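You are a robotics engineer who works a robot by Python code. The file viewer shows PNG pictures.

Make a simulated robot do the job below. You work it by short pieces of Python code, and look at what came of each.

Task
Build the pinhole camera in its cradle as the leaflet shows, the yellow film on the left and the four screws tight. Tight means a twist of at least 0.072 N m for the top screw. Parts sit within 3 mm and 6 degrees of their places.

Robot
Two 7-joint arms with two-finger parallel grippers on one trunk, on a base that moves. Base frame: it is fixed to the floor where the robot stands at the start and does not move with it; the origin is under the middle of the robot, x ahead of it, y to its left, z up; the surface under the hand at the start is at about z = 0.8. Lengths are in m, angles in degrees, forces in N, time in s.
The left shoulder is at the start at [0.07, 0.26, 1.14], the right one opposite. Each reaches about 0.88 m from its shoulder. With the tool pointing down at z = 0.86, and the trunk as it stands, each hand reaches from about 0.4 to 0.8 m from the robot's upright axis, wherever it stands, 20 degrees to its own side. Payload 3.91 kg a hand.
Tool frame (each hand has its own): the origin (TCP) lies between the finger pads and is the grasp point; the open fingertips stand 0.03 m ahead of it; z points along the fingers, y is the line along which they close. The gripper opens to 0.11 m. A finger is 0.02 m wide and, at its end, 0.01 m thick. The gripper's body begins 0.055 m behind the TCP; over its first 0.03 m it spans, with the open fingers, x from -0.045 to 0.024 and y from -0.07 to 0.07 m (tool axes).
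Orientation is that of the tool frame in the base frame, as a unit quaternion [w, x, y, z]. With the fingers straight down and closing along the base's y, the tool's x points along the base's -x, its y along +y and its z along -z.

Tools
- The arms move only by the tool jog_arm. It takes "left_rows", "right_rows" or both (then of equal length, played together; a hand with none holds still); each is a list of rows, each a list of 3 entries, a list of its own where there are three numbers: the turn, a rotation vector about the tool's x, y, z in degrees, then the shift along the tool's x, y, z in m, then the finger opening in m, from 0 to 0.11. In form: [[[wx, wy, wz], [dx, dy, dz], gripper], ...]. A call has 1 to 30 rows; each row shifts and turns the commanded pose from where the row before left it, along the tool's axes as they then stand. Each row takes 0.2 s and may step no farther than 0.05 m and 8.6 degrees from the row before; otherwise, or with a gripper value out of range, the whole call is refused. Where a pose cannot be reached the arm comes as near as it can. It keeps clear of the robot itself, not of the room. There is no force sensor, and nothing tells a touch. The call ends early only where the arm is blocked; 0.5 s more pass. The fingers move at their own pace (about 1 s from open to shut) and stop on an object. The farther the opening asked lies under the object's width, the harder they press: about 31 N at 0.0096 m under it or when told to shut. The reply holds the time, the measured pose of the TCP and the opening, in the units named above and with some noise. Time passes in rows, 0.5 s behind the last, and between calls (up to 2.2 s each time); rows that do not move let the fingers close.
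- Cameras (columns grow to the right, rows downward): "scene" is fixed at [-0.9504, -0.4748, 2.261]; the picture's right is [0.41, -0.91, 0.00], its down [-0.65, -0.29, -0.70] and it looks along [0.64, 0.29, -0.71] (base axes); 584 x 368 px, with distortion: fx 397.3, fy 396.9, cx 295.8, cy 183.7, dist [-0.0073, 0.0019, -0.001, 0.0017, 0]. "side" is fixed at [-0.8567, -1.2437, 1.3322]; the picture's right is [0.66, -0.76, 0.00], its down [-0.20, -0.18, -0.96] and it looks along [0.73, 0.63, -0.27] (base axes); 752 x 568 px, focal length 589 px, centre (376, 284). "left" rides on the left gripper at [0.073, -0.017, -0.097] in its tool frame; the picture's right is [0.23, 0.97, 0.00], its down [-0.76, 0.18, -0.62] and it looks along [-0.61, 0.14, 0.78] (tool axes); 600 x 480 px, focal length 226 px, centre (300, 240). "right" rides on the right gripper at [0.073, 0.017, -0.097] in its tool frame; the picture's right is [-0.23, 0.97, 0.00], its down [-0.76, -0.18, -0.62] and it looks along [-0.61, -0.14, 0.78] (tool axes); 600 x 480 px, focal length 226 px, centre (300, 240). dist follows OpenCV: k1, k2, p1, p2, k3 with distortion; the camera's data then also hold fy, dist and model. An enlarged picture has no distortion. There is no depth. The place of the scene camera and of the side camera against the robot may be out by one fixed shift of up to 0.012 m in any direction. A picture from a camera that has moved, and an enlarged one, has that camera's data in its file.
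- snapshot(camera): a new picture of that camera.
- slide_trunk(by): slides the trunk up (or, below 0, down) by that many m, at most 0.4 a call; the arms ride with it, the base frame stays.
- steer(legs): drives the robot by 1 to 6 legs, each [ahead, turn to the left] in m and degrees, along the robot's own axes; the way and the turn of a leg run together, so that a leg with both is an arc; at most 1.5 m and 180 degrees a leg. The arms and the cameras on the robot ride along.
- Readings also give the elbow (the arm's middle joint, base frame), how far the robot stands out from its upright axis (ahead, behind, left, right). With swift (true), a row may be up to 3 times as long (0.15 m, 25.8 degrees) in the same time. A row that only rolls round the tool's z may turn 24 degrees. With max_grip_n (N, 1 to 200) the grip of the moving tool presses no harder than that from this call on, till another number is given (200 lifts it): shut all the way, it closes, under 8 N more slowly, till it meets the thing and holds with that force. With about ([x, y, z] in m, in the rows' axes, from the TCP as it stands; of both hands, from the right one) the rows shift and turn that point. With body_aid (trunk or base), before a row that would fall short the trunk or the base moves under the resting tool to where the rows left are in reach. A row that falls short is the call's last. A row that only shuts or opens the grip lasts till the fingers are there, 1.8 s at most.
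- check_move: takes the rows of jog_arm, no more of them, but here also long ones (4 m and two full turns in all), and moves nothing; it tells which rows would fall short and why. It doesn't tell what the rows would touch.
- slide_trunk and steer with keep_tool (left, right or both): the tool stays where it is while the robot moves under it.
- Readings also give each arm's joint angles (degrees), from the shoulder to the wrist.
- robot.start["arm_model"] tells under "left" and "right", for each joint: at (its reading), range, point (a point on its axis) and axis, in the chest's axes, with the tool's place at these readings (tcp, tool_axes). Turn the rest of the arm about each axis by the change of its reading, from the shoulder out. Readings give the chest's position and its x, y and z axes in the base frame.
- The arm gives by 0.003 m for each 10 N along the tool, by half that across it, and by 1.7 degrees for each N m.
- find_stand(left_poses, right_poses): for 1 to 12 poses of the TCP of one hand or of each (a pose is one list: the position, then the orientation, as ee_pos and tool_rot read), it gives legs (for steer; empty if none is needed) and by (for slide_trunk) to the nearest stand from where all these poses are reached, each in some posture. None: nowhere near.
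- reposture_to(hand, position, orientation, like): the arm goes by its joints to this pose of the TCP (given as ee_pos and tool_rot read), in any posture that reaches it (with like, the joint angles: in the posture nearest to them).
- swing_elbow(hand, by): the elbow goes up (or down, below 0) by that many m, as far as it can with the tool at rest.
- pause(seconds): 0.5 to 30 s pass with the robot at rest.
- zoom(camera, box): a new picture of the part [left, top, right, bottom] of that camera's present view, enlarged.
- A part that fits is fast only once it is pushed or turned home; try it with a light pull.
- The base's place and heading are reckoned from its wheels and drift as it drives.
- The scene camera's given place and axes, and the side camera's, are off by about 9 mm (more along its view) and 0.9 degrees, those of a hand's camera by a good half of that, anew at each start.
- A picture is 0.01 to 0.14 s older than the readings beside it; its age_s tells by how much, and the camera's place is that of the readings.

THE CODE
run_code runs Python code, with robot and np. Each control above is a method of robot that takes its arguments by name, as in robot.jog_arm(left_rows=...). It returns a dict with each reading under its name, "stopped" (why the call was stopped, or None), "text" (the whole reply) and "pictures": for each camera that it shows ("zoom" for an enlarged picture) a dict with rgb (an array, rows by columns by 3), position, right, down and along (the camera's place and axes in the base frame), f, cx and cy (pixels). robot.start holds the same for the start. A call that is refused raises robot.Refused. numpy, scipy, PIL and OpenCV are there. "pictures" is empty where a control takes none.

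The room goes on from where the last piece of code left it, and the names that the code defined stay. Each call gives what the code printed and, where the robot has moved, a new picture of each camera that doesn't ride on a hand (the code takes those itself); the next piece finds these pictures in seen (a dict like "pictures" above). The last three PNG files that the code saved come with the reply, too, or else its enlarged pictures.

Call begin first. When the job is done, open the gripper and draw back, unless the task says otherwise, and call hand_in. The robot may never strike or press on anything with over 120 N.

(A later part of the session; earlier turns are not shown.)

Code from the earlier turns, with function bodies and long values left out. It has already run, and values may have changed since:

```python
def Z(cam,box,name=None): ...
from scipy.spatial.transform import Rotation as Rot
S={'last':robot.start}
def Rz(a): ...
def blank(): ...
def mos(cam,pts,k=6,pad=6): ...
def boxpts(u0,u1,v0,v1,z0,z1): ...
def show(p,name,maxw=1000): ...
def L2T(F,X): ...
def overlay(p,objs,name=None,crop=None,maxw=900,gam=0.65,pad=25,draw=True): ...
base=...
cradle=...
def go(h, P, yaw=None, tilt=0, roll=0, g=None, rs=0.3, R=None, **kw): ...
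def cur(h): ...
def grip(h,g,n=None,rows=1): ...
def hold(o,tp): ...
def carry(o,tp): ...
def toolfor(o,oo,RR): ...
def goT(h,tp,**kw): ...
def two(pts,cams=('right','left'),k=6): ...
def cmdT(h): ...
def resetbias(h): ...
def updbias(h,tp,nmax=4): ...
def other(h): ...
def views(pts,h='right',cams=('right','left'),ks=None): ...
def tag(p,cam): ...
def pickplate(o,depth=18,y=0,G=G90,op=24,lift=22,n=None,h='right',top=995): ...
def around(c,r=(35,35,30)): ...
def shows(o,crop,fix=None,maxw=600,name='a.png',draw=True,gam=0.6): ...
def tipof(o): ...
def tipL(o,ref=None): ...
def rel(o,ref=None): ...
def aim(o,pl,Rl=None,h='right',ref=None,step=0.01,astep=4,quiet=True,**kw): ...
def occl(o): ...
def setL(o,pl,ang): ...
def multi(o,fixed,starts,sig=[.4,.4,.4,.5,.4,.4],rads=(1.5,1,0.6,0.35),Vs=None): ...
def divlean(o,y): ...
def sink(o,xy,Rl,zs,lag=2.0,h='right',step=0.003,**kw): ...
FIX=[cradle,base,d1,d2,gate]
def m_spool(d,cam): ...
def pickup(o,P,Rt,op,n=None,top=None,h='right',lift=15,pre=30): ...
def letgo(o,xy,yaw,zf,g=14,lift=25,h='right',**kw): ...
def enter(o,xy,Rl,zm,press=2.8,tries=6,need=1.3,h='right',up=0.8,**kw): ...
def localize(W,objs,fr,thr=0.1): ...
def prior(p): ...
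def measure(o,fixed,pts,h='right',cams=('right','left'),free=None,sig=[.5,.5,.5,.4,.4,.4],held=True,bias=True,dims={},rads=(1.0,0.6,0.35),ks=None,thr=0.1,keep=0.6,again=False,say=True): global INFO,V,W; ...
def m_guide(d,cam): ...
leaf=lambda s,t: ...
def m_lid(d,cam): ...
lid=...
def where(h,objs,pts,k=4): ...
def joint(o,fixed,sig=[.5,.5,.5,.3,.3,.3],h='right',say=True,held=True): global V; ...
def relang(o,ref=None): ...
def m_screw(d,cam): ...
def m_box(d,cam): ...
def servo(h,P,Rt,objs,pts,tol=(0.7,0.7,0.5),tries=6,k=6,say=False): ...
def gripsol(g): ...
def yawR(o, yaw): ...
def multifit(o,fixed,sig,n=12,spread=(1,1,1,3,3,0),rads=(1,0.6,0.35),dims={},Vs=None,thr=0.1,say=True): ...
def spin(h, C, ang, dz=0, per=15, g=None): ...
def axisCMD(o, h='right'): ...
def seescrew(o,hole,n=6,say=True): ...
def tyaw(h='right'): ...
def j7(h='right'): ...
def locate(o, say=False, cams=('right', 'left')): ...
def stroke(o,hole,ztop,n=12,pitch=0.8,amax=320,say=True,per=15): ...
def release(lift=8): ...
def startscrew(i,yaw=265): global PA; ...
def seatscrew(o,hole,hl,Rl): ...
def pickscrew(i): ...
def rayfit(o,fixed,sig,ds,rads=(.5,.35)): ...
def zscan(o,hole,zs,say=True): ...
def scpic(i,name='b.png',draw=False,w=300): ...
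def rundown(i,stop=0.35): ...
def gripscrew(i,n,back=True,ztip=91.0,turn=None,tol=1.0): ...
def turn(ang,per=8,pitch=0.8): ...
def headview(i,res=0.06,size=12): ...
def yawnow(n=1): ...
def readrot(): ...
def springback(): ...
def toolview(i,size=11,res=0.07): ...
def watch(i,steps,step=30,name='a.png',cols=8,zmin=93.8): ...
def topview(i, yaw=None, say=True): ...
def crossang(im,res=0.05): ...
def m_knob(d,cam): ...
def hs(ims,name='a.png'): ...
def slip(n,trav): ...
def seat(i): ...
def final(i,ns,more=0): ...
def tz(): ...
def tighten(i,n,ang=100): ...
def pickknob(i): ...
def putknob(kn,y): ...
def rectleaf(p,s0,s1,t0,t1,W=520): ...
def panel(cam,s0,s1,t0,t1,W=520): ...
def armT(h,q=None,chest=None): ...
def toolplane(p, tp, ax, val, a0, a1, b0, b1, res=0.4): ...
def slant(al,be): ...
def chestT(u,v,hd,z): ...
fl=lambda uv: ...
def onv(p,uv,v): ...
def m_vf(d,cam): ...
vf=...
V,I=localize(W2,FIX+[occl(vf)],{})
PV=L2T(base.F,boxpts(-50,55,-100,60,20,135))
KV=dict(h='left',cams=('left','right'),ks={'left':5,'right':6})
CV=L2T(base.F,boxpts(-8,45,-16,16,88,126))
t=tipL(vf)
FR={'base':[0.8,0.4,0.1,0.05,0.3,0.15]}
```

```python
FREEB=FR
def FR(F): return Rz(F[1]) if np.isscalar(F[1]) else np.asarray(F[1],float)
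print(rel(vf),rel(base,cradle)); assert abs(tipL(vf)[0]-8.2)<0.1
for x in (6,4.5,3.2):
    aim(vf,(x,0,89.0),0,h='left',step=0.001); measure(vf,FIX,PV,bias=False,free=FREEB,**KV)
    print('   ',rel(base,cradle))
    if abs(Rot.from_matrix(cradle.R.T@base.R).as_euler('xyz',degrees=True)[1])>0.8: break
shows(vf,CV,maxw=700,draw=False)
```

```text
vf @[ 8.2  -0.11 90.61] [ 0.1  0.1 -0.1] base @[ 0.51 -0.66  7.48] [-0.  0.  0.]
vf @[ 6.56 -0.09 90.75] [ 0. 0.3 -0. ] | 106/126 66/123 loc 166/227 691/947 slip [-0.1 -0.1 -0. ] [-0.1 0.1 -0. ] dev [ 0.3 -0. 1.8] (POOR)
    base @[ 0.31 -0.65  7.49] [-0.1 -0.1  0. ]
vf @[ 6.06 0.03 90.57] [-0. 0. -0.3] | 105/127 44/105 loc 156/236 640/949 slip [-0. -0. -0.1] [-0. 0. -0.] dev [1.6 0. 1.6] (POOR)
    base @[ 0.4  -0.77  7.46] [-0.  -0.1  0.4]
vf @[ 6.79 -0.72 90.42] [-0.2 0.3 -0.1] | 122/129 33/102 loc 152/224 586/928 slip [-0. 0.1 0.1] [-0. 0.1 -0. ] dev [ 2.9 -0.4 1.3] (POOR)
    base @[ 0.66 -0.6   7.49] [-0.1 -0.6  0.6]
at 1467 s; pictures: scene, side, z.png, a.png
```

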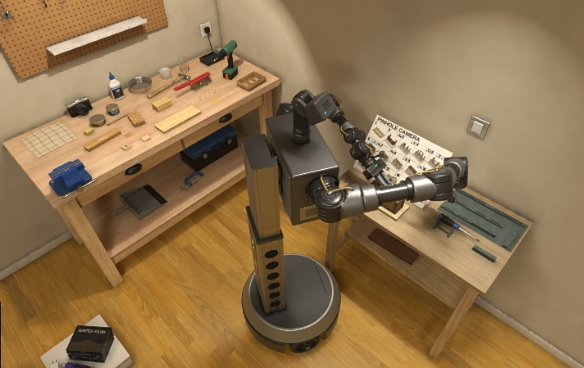

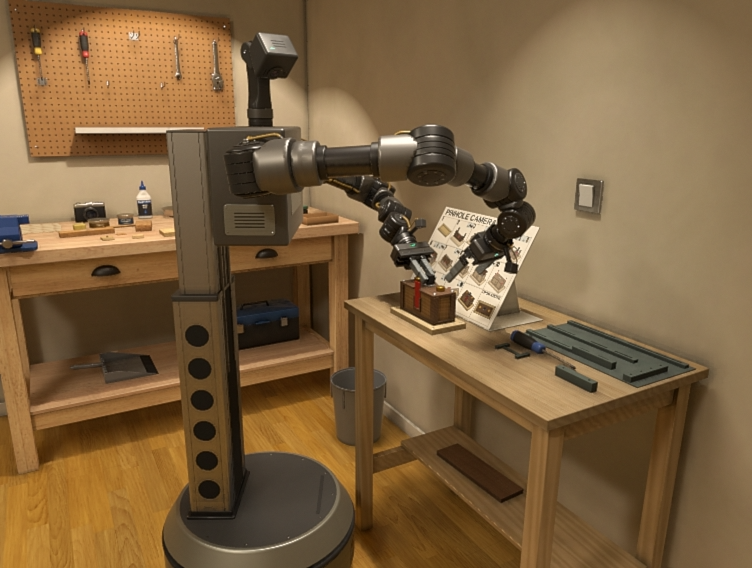

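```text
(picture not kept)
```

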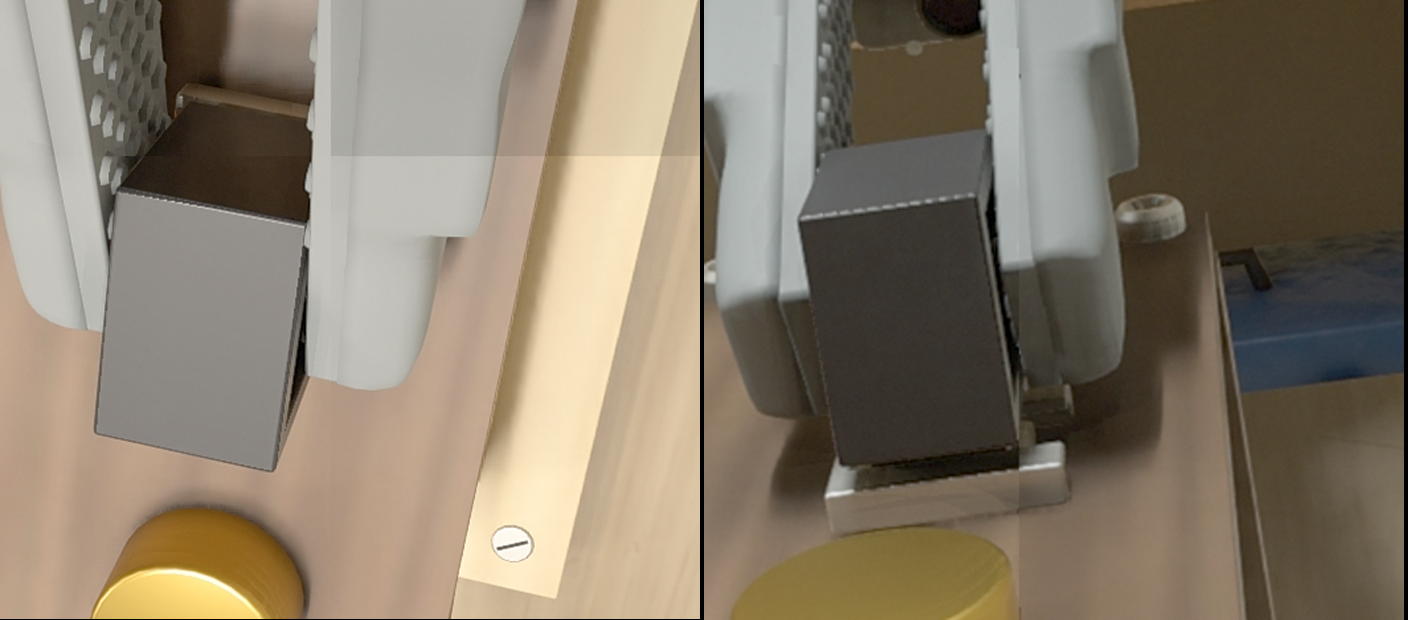

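```python
go('left',cur('left')+base.R@np.array([3.0,0,0.7]),step=0.001,rs=0,quiet=True)
measure(vf,FIX,PV,bias=False,free=FREEB,**KV); print('   ',rel(base,cradle))
measure(vf,FIX,PV,bias=False,free=FREEB,again=True,**KV); print('   ',rel(base,cradle))
hs([overlay(V[0],FIX+[vf],maxw=800,crop=L2T(base.F,boxpts(-40,60,-90,40,80,125)))[::-1,::-1],overlay(V[1],FIX+[vf],maxw=900,crop=L2T(base.F,boxpts(-50,50,-100,60,0,130)))])
```

```text
vf @[ 6.68 -0.54 89.98] [-0. 0.1 -0.2] | 94/126 66/103 loc 130/224 582/938 slip [-0. -0.1 -0.1] [-0.1 0. -0.1] dev [-0.2 -0.5 0.4]
    base @[-0.21 -0.81  7.48] [-0.1 -0.2  0.4]
    base @[-0.21 -0.81  7.48] [-0.1 -0.2  0.4]
vf @[ 6.39 -0.72 90.15] [-0.1 0. -0. ] | 107/128 72/103 loc 191/224 745/946 slip [-0. 0.1 0.2] [-0. 0.1 -0. ] dev [-0.6 -0.9 0.3]
    base @[-0.63 -0.78  7.46] [-0.  -0.   0.2]
    base @[-0.63 -0.78  7.46] [-0.  -0.   0.2]
at 1468 s; pictures: scene, side, z.png, a.png
```

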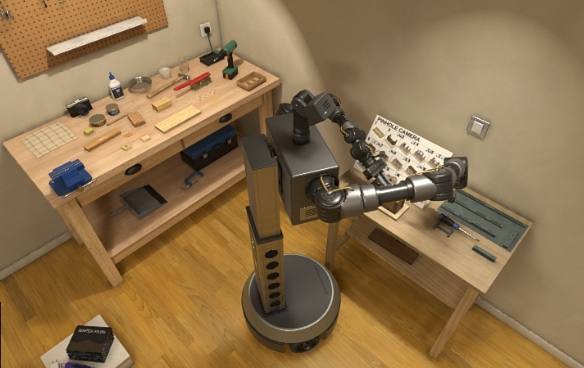

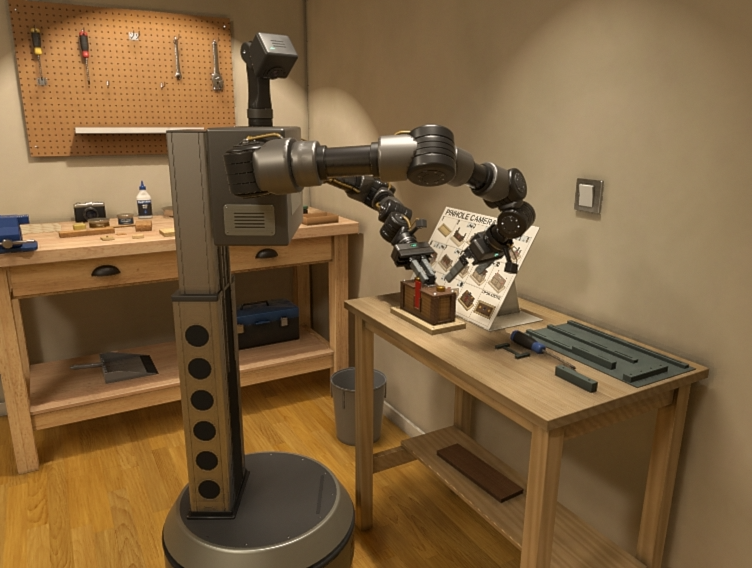

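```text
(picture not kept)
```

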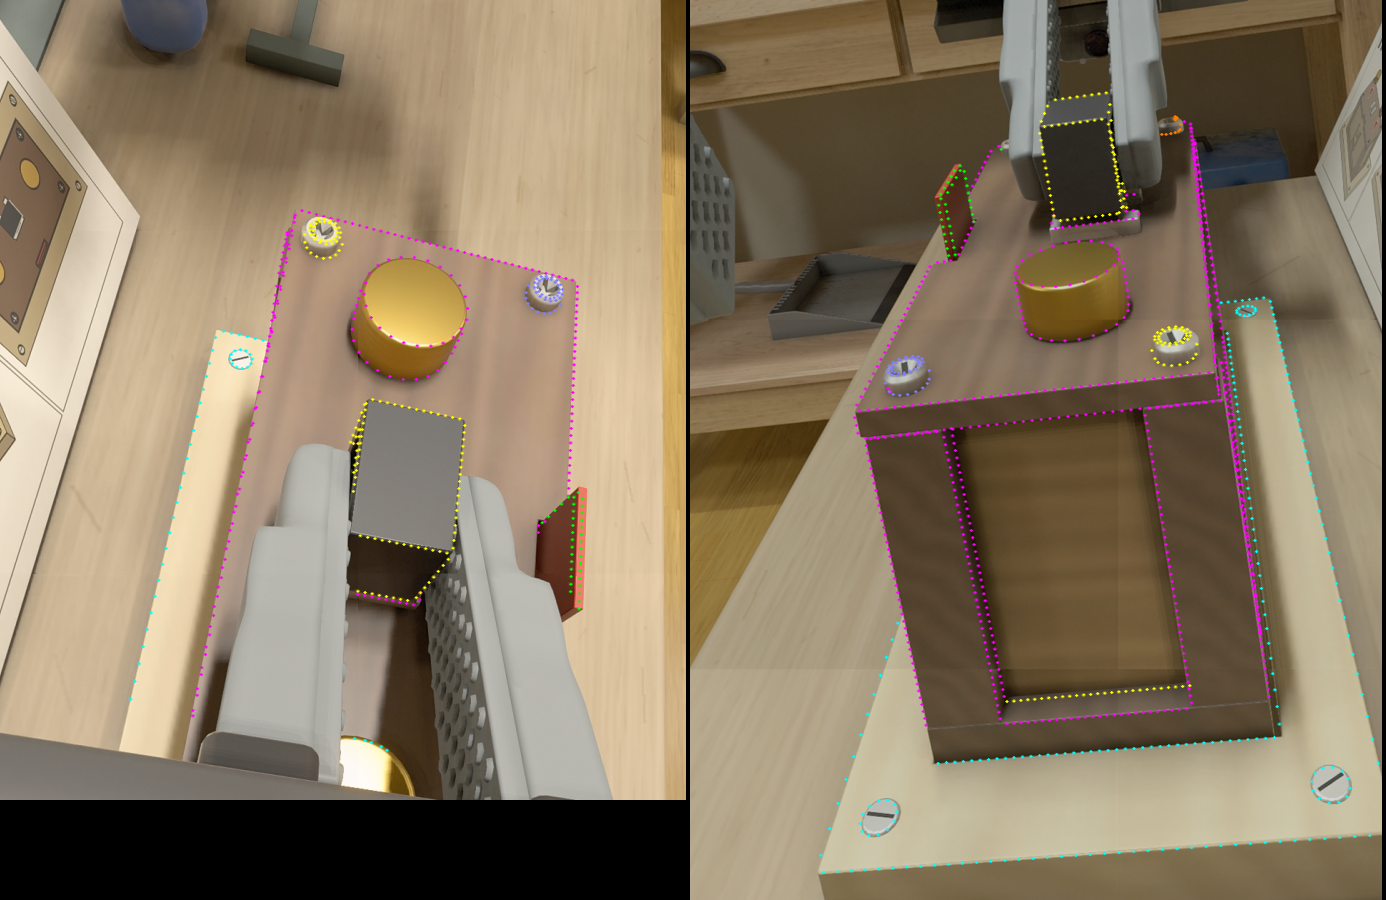

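```python
FREEC={'base':[1.0,0.4,0.05,0.02,0.1,0.2]}
go('left',cur('left')+base.R@np.array([2.8,0,0.0]),step=0.001,rs=0,quiet=True)
measure(vf,FIX,PV,bias=False,free=FREEC,**KV); measure(vf,FIX,PV,bias=False,free=FREEC,again=True,**KV); print('   ',rel(base,cradle))
shows(vf,CV,maxw=700,draw=False)
```

```text
vf @[ 8.7 -0.89 90.47] [-0. 0.1 0. ] | 117/128 68/109 loc 243/268 728/936 slip [0.1 0.2 0.2] [ 0. -0. 0.1] dev [-1.3 -0.8 0.4]
    base @[-0.76 -0.36  7.45] [-0.  -0.1  0.1]
vf @[ 8.88 -0.09 90.64] [0.1 0.2 0. ] | 114/129 68/110 loc 218/266 730/946 slip [-0.1 -0.1 -0.3] [ 0.1 0. -0. ] dev [-1.4 0.1 0.9]
    base @[-1.09 -0.35  7.46] [-0.  -0.1  0. ]
at 1468 s; pictures: scene, side, z.png, a.png
```

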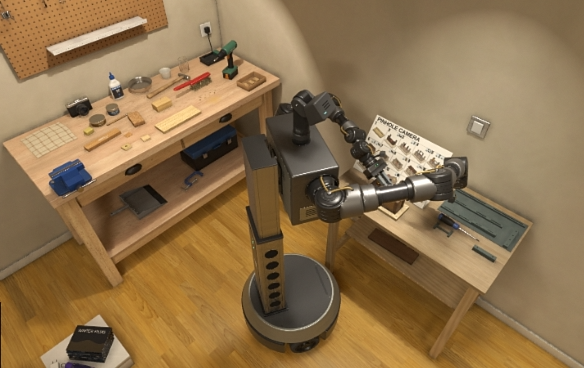

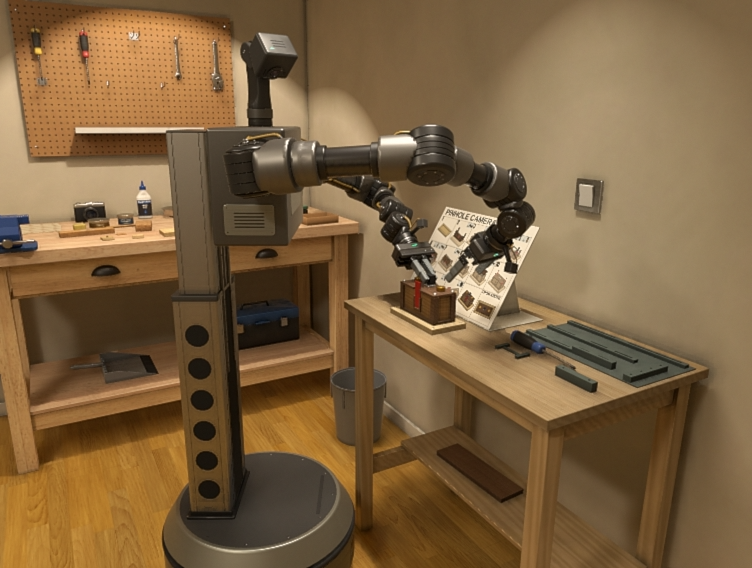

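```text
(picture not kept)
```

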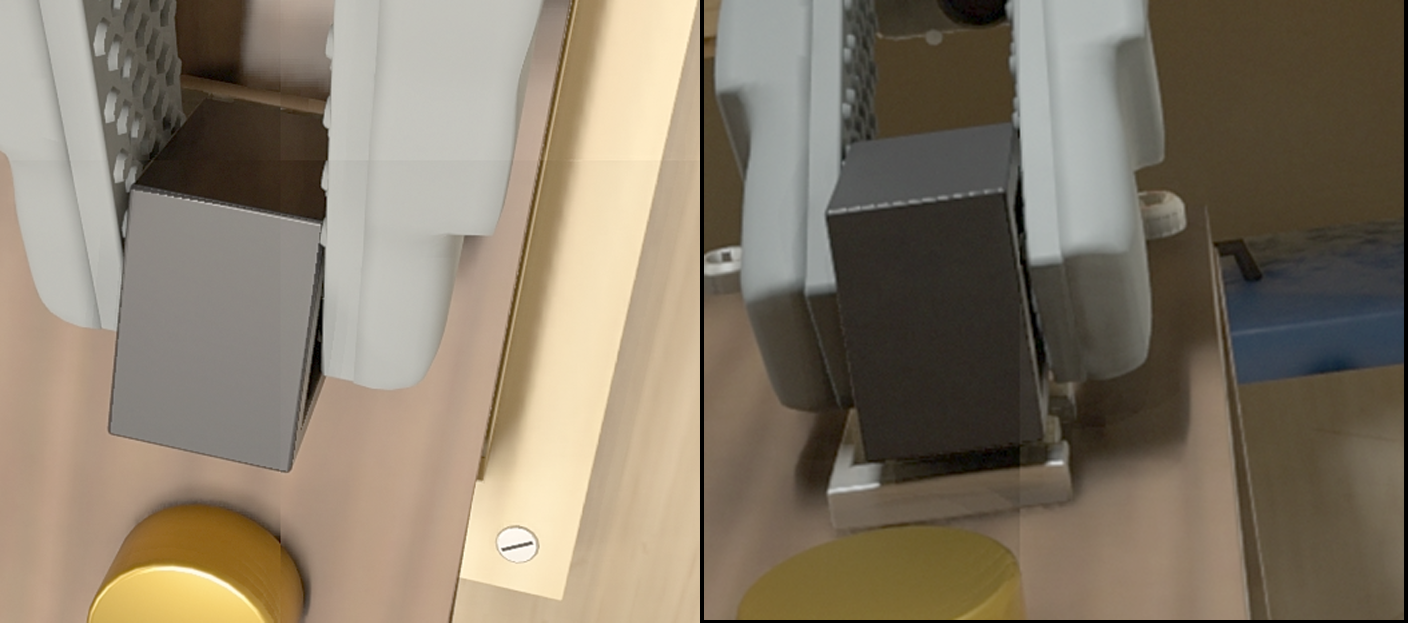

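```python
aim(vf,(5.2,-0.1,89.6),0,h='left',step=0.001); measure(vf,FIX,PV,bias=False,free=FREEC,**KV); print('   ',rel(base,cradle))
if tipL(vf)[0]>6.6:
    aim(vf,(4.6,-0.1,89.6),0,h='left',step=0.001); measure(vf,FIX,PV,bias=False,free=FREEC,**KV)
grip('left',21,rows=2); grip('left',29,rows=2); S['last']=robot.pause(seconds=0.5)
Pn,Rn=cmdT('left'); go('left',Pn-Rn[:,2]*20+[0,0,4],step=0.005,rs=0,quiet=True); go('left',Pn-Rn[:,2]*50+[0,0,10],step=0.012,rs=0,g=70)
setL(vf,(6.2,0,90.2),(0,0,0)); measure(vf,FIX,PV,held=False,free=FREEC,**KV); print('   ',rel(base,cradle),'| in lid frame',rel(vf,lid))
shows(vf,L2T(base.F,boxpts(-36,36,-25,25,86,126)),maxw=700,draw=False)
```

```text
vf @[ 5.9 0.44 90.78] [-0. 0.2 0.3] | 113/125 67/108 loc 206/256 733/946 slip [-0.1 -0.1 -0.1] [-0.1 0.1 -0.1] dev [0.8 0.4 1.4]
    base @[-0.89 -0.59  7.46] [-0.  -0.2 -0.1]
left opening 21.7
left opening 28.6
l T [501.7 -89.5 964. ] err [-1.3 -0.4 -0.8] rot [-0.06 -0.2  -0.04] g 70.5 J [68, 46, -92, 130, -21, -30, -100]
vf @[ 6.42 -0.19 90.35] [ 0. 0. -0.1] | 126/179 100/139 loc 190/300 716/958
    base @[-1.02 -0.37  7.47] [-0.  -0.2  0. ] | in lid frame vf @[ 7.29 -0.21  6.2 ] [0.  0.1 0.1]
at 1474 s; pictures: scene, side, z.png, a.png
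```

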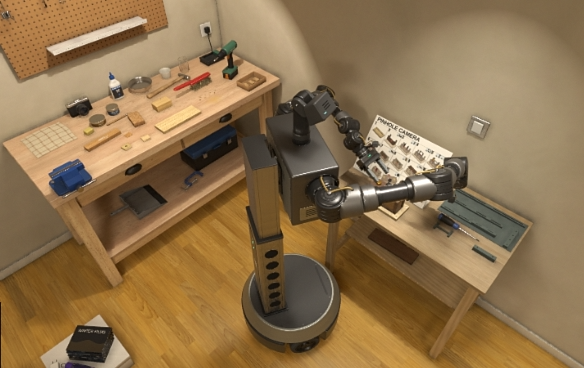

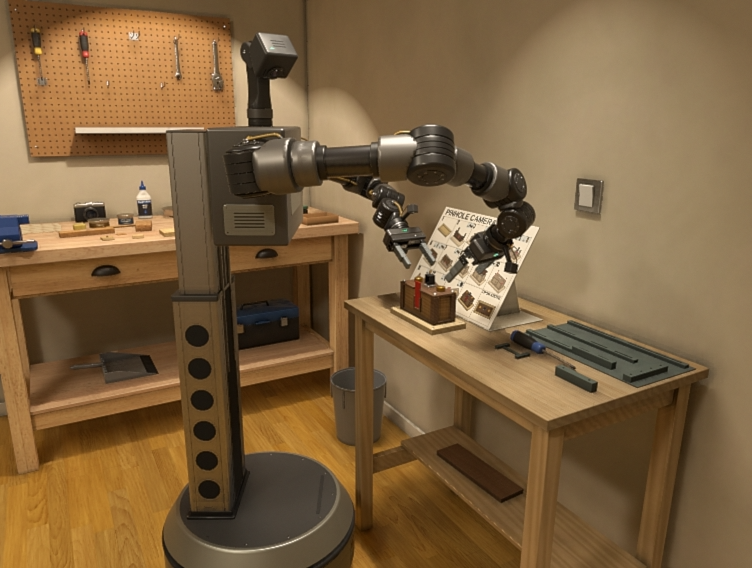

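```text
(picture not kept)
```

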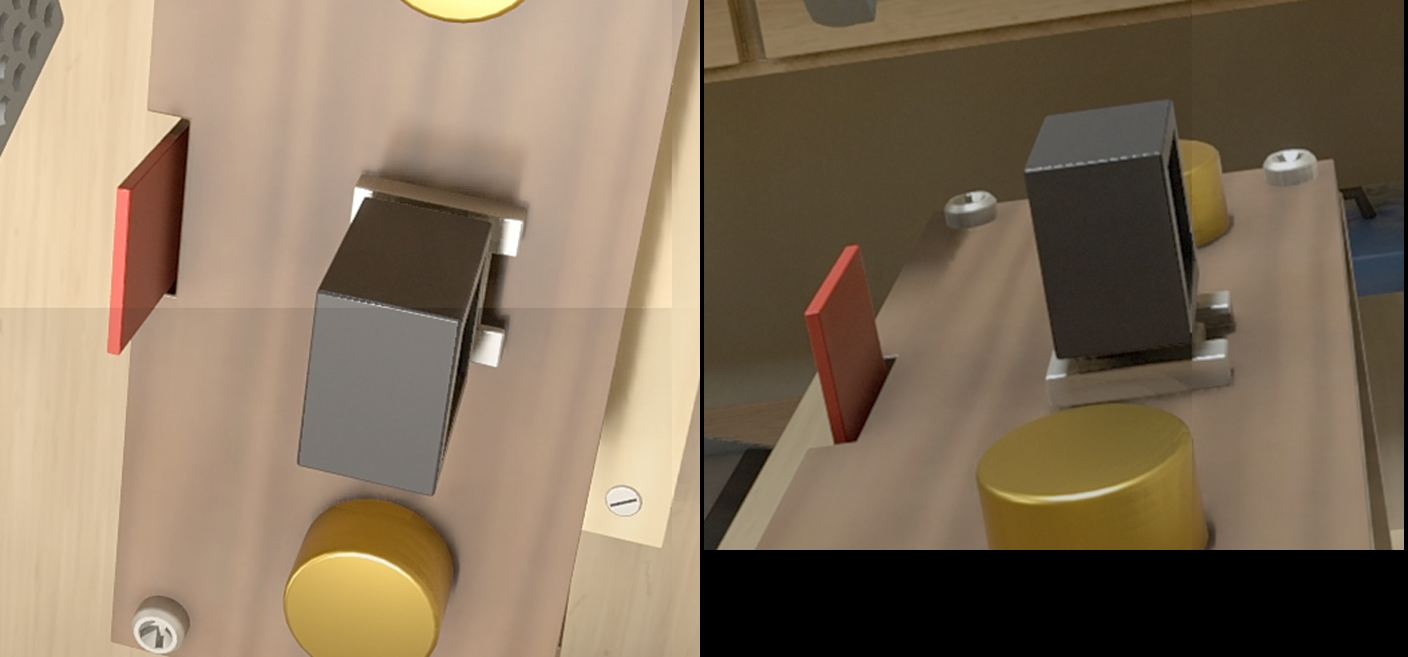

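```python
vf.inbase=True; FIX.append(vf)
go('left',(520,-70,1030),g=110,step=0.02,quiet=True)
pl=mos('left',L2T(base.F,boxpts(-50,50,-100,100,0,125))/1000,4)
go('right',(480,-340,1030),95,35,quiet=True); go('right',(380,-380,1010),62,40)
W=views(L2T(base.F,boxpts(-55,55,-105,105,-8,125)),'right',('right',),{'right':6})
V,I=localize(W,FIX,{})
print({k[1]:v for k,v in I['q'].items()})
go('left',(590,20,1120),step=0.03); 
ps=Z('side',[378,255,488,338])
hs([overlay(V[0],FIX,maxw=760,draw=False),ps['rgb']],'a.png'); show(pl['rgb'][::-1,::-1],'b.png',700); blank()
for x in FIX[1:]: print(rel(x) if x is not base else rel(base,cradle))
```

```text
r T [ 379.3 -379.8 1009.8] err [-0.7  0.2 -0.2] rot [-0.04  0.2   0.29] g 110.1 J [99, 60, -105, 114, -47, 23, 63]
{'cradle': (55, 208), 'base': (243, 355), 's2': (0, 17), 'front': (55, 62), 'guide': (19, 110), 'lid': (130, 232), 'sc0': (14, 38), 'sc1': (22, 42), 'sc2': (1, 2), 'sc3': (19, 43), 'kn0': (19, 45), 'kn1': (22, 47), 'red': (24, 77), 'vf': (65, 105)}
l T [ 587.9   18.3 1119. ] err [-2.1 -1.7 -1. ] rot [ 0.01 -0.01 -0.02] g 110.1 J [90, 67, -84, 130, -37, 1, -85]
base @[-1.02 -0.37  7.47] [-0.  -0.2  0. ]
s1 @[-0.46 74.57 15.95] [ 0.   0.3 90. ]
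s2 @[ -0.04 -75.35  15.82] [-0.1  0.2 90. ]
back @[28.05  0.15 15.93] [ 0. -0. -0.]
front @[-27.63   0.38  15.87] [ 0.  -0.  -0.1]
guide @[-27.98   0.26  83.66] [0.  0.2 0. ]
lid @[-0.87  0.05 84.14] [-0.  -0.  -0.2]
sc0 @[-27.38  74.91  79.31] [ 0.   0.  -0.5]
sc1 @[ 27.2  -74.92  79.34] [-0. -0.  0.]
sc2 @[27.47 75.11 79.36] [-0.   0.   0.3]
sc3 @[-27.98 -74.56  79.35] [-0.  -0.   0.2]
kn0 @[ 5.67 53.41 72.72] [-0.1 -0.4  0.2]
kn1 @[  5.5  -53.99  72.77] [-0.2 -0.1  0. ]
red @[-31.34  -0.41  30.01] [ 0.  -0.2  0.1]
vf @[ 6.42 -0.19 90.35] [ 0.   0.  -0.1]
at 1480 s; pictures: scene, side, a.png, b.png, z.png
```

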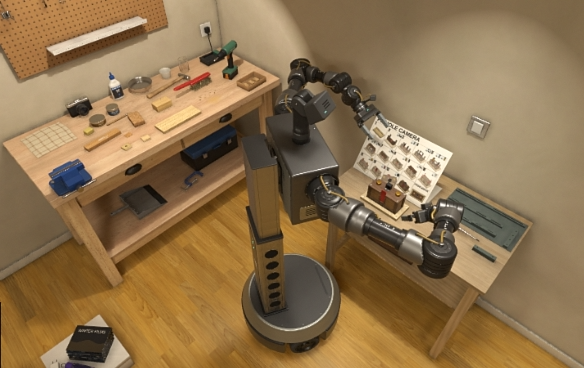

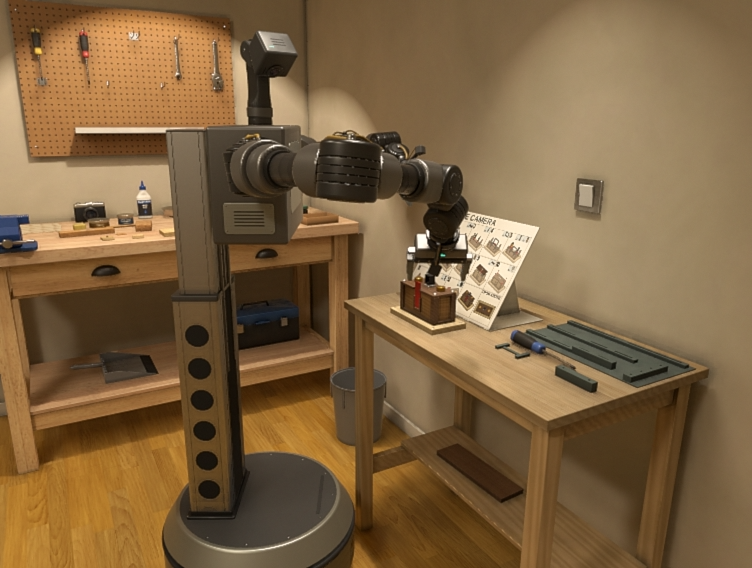

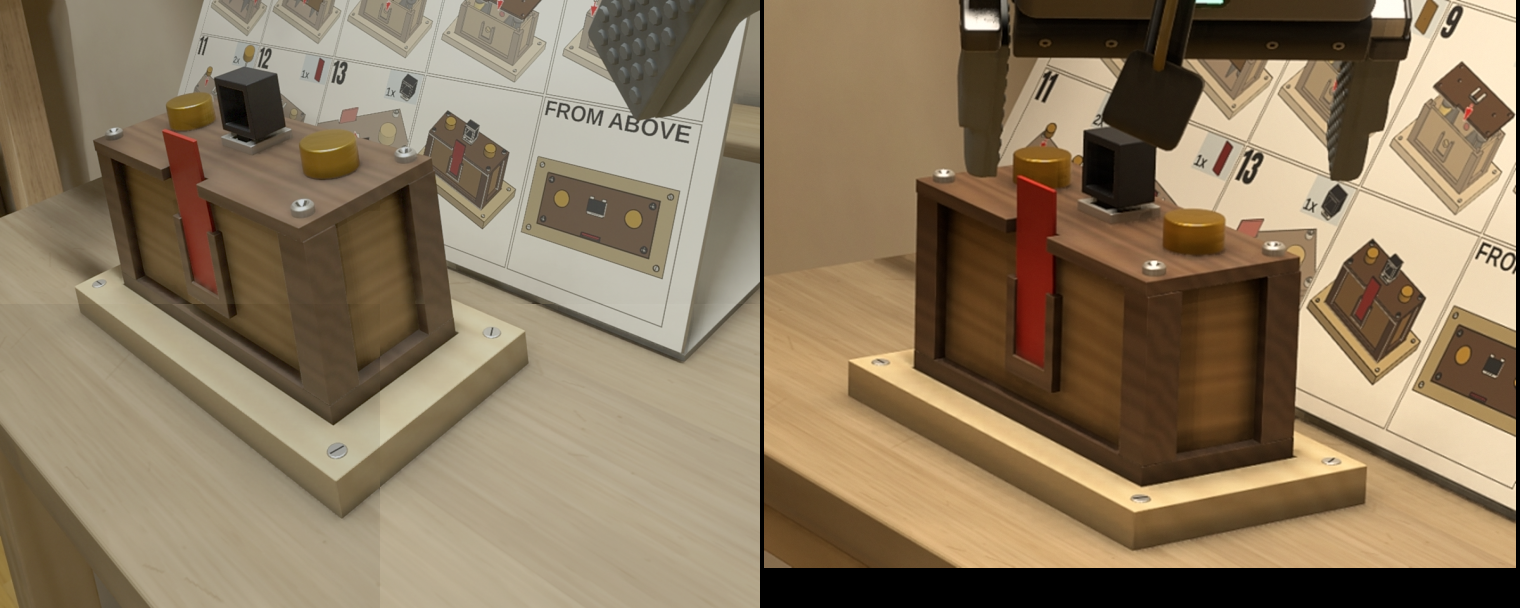

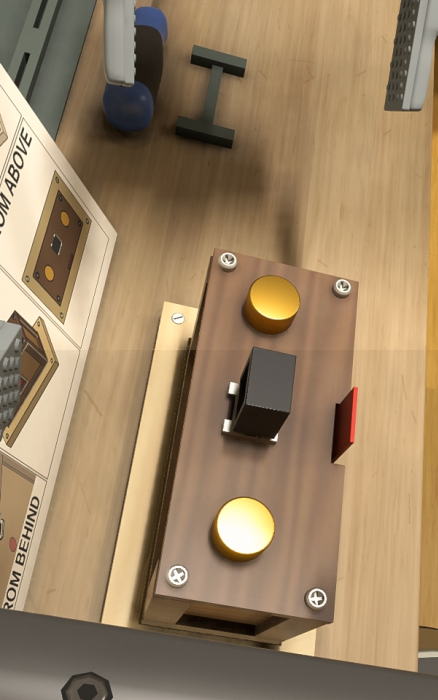

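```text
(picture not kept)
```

```python
go('right',(360,-440,1110),62,25,step=0.03)
S['last']=robot.pause(seconds=3)
ps=Z('side',[378,255,488,338],'a.png'); print(S['last']['left_opening'],S['last']['right_opening'])
```

```text
r T [ 359.3 -437.7 1107.3] err [-0.7  2.3 -2.7] rot [ 0.24 -0.22 -0.12] g 110.1 J [117, 57, -106, 110, -70, 30, 61]
0.1101 0.1101
at 1484 s; pictures: scene, side, a.png
```

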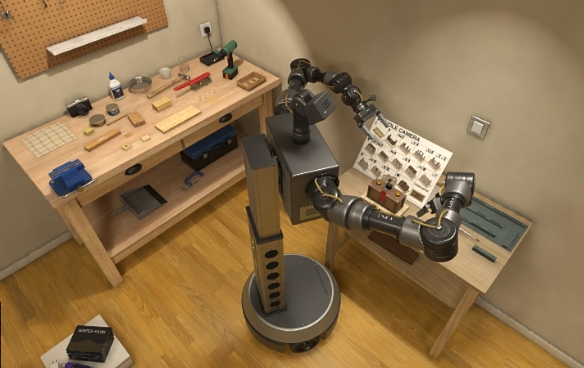

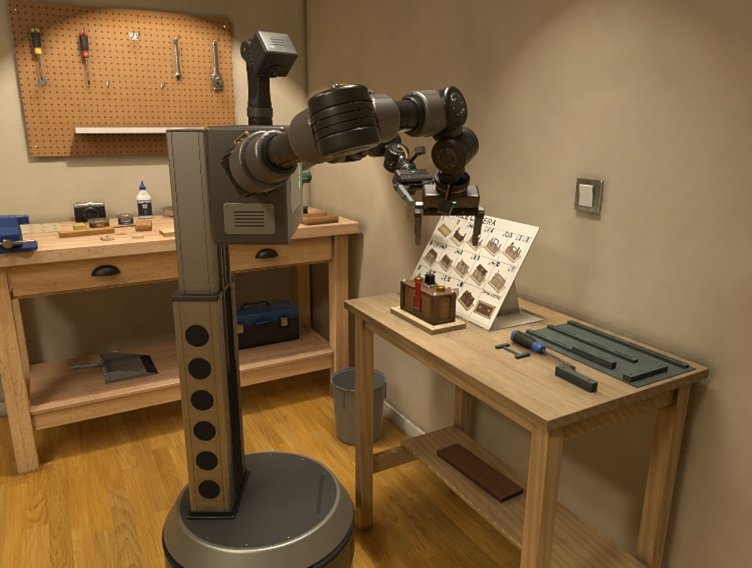

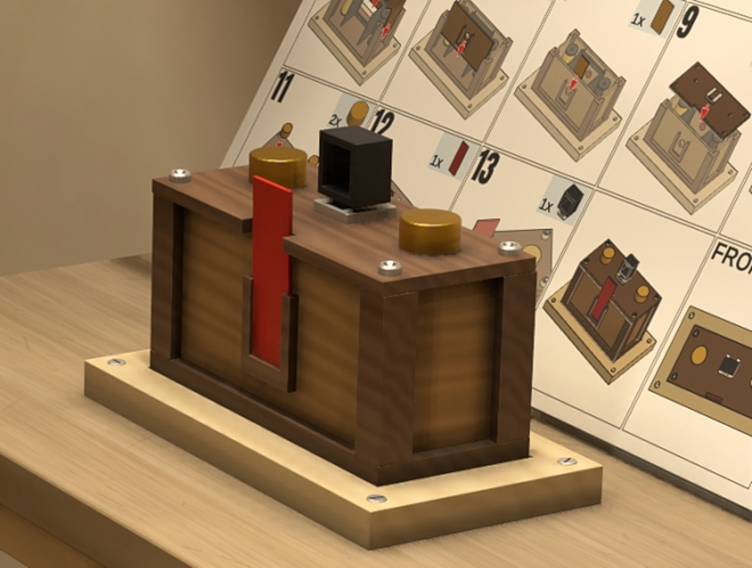

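Request:
hand_in()

```text
Handed in.
```

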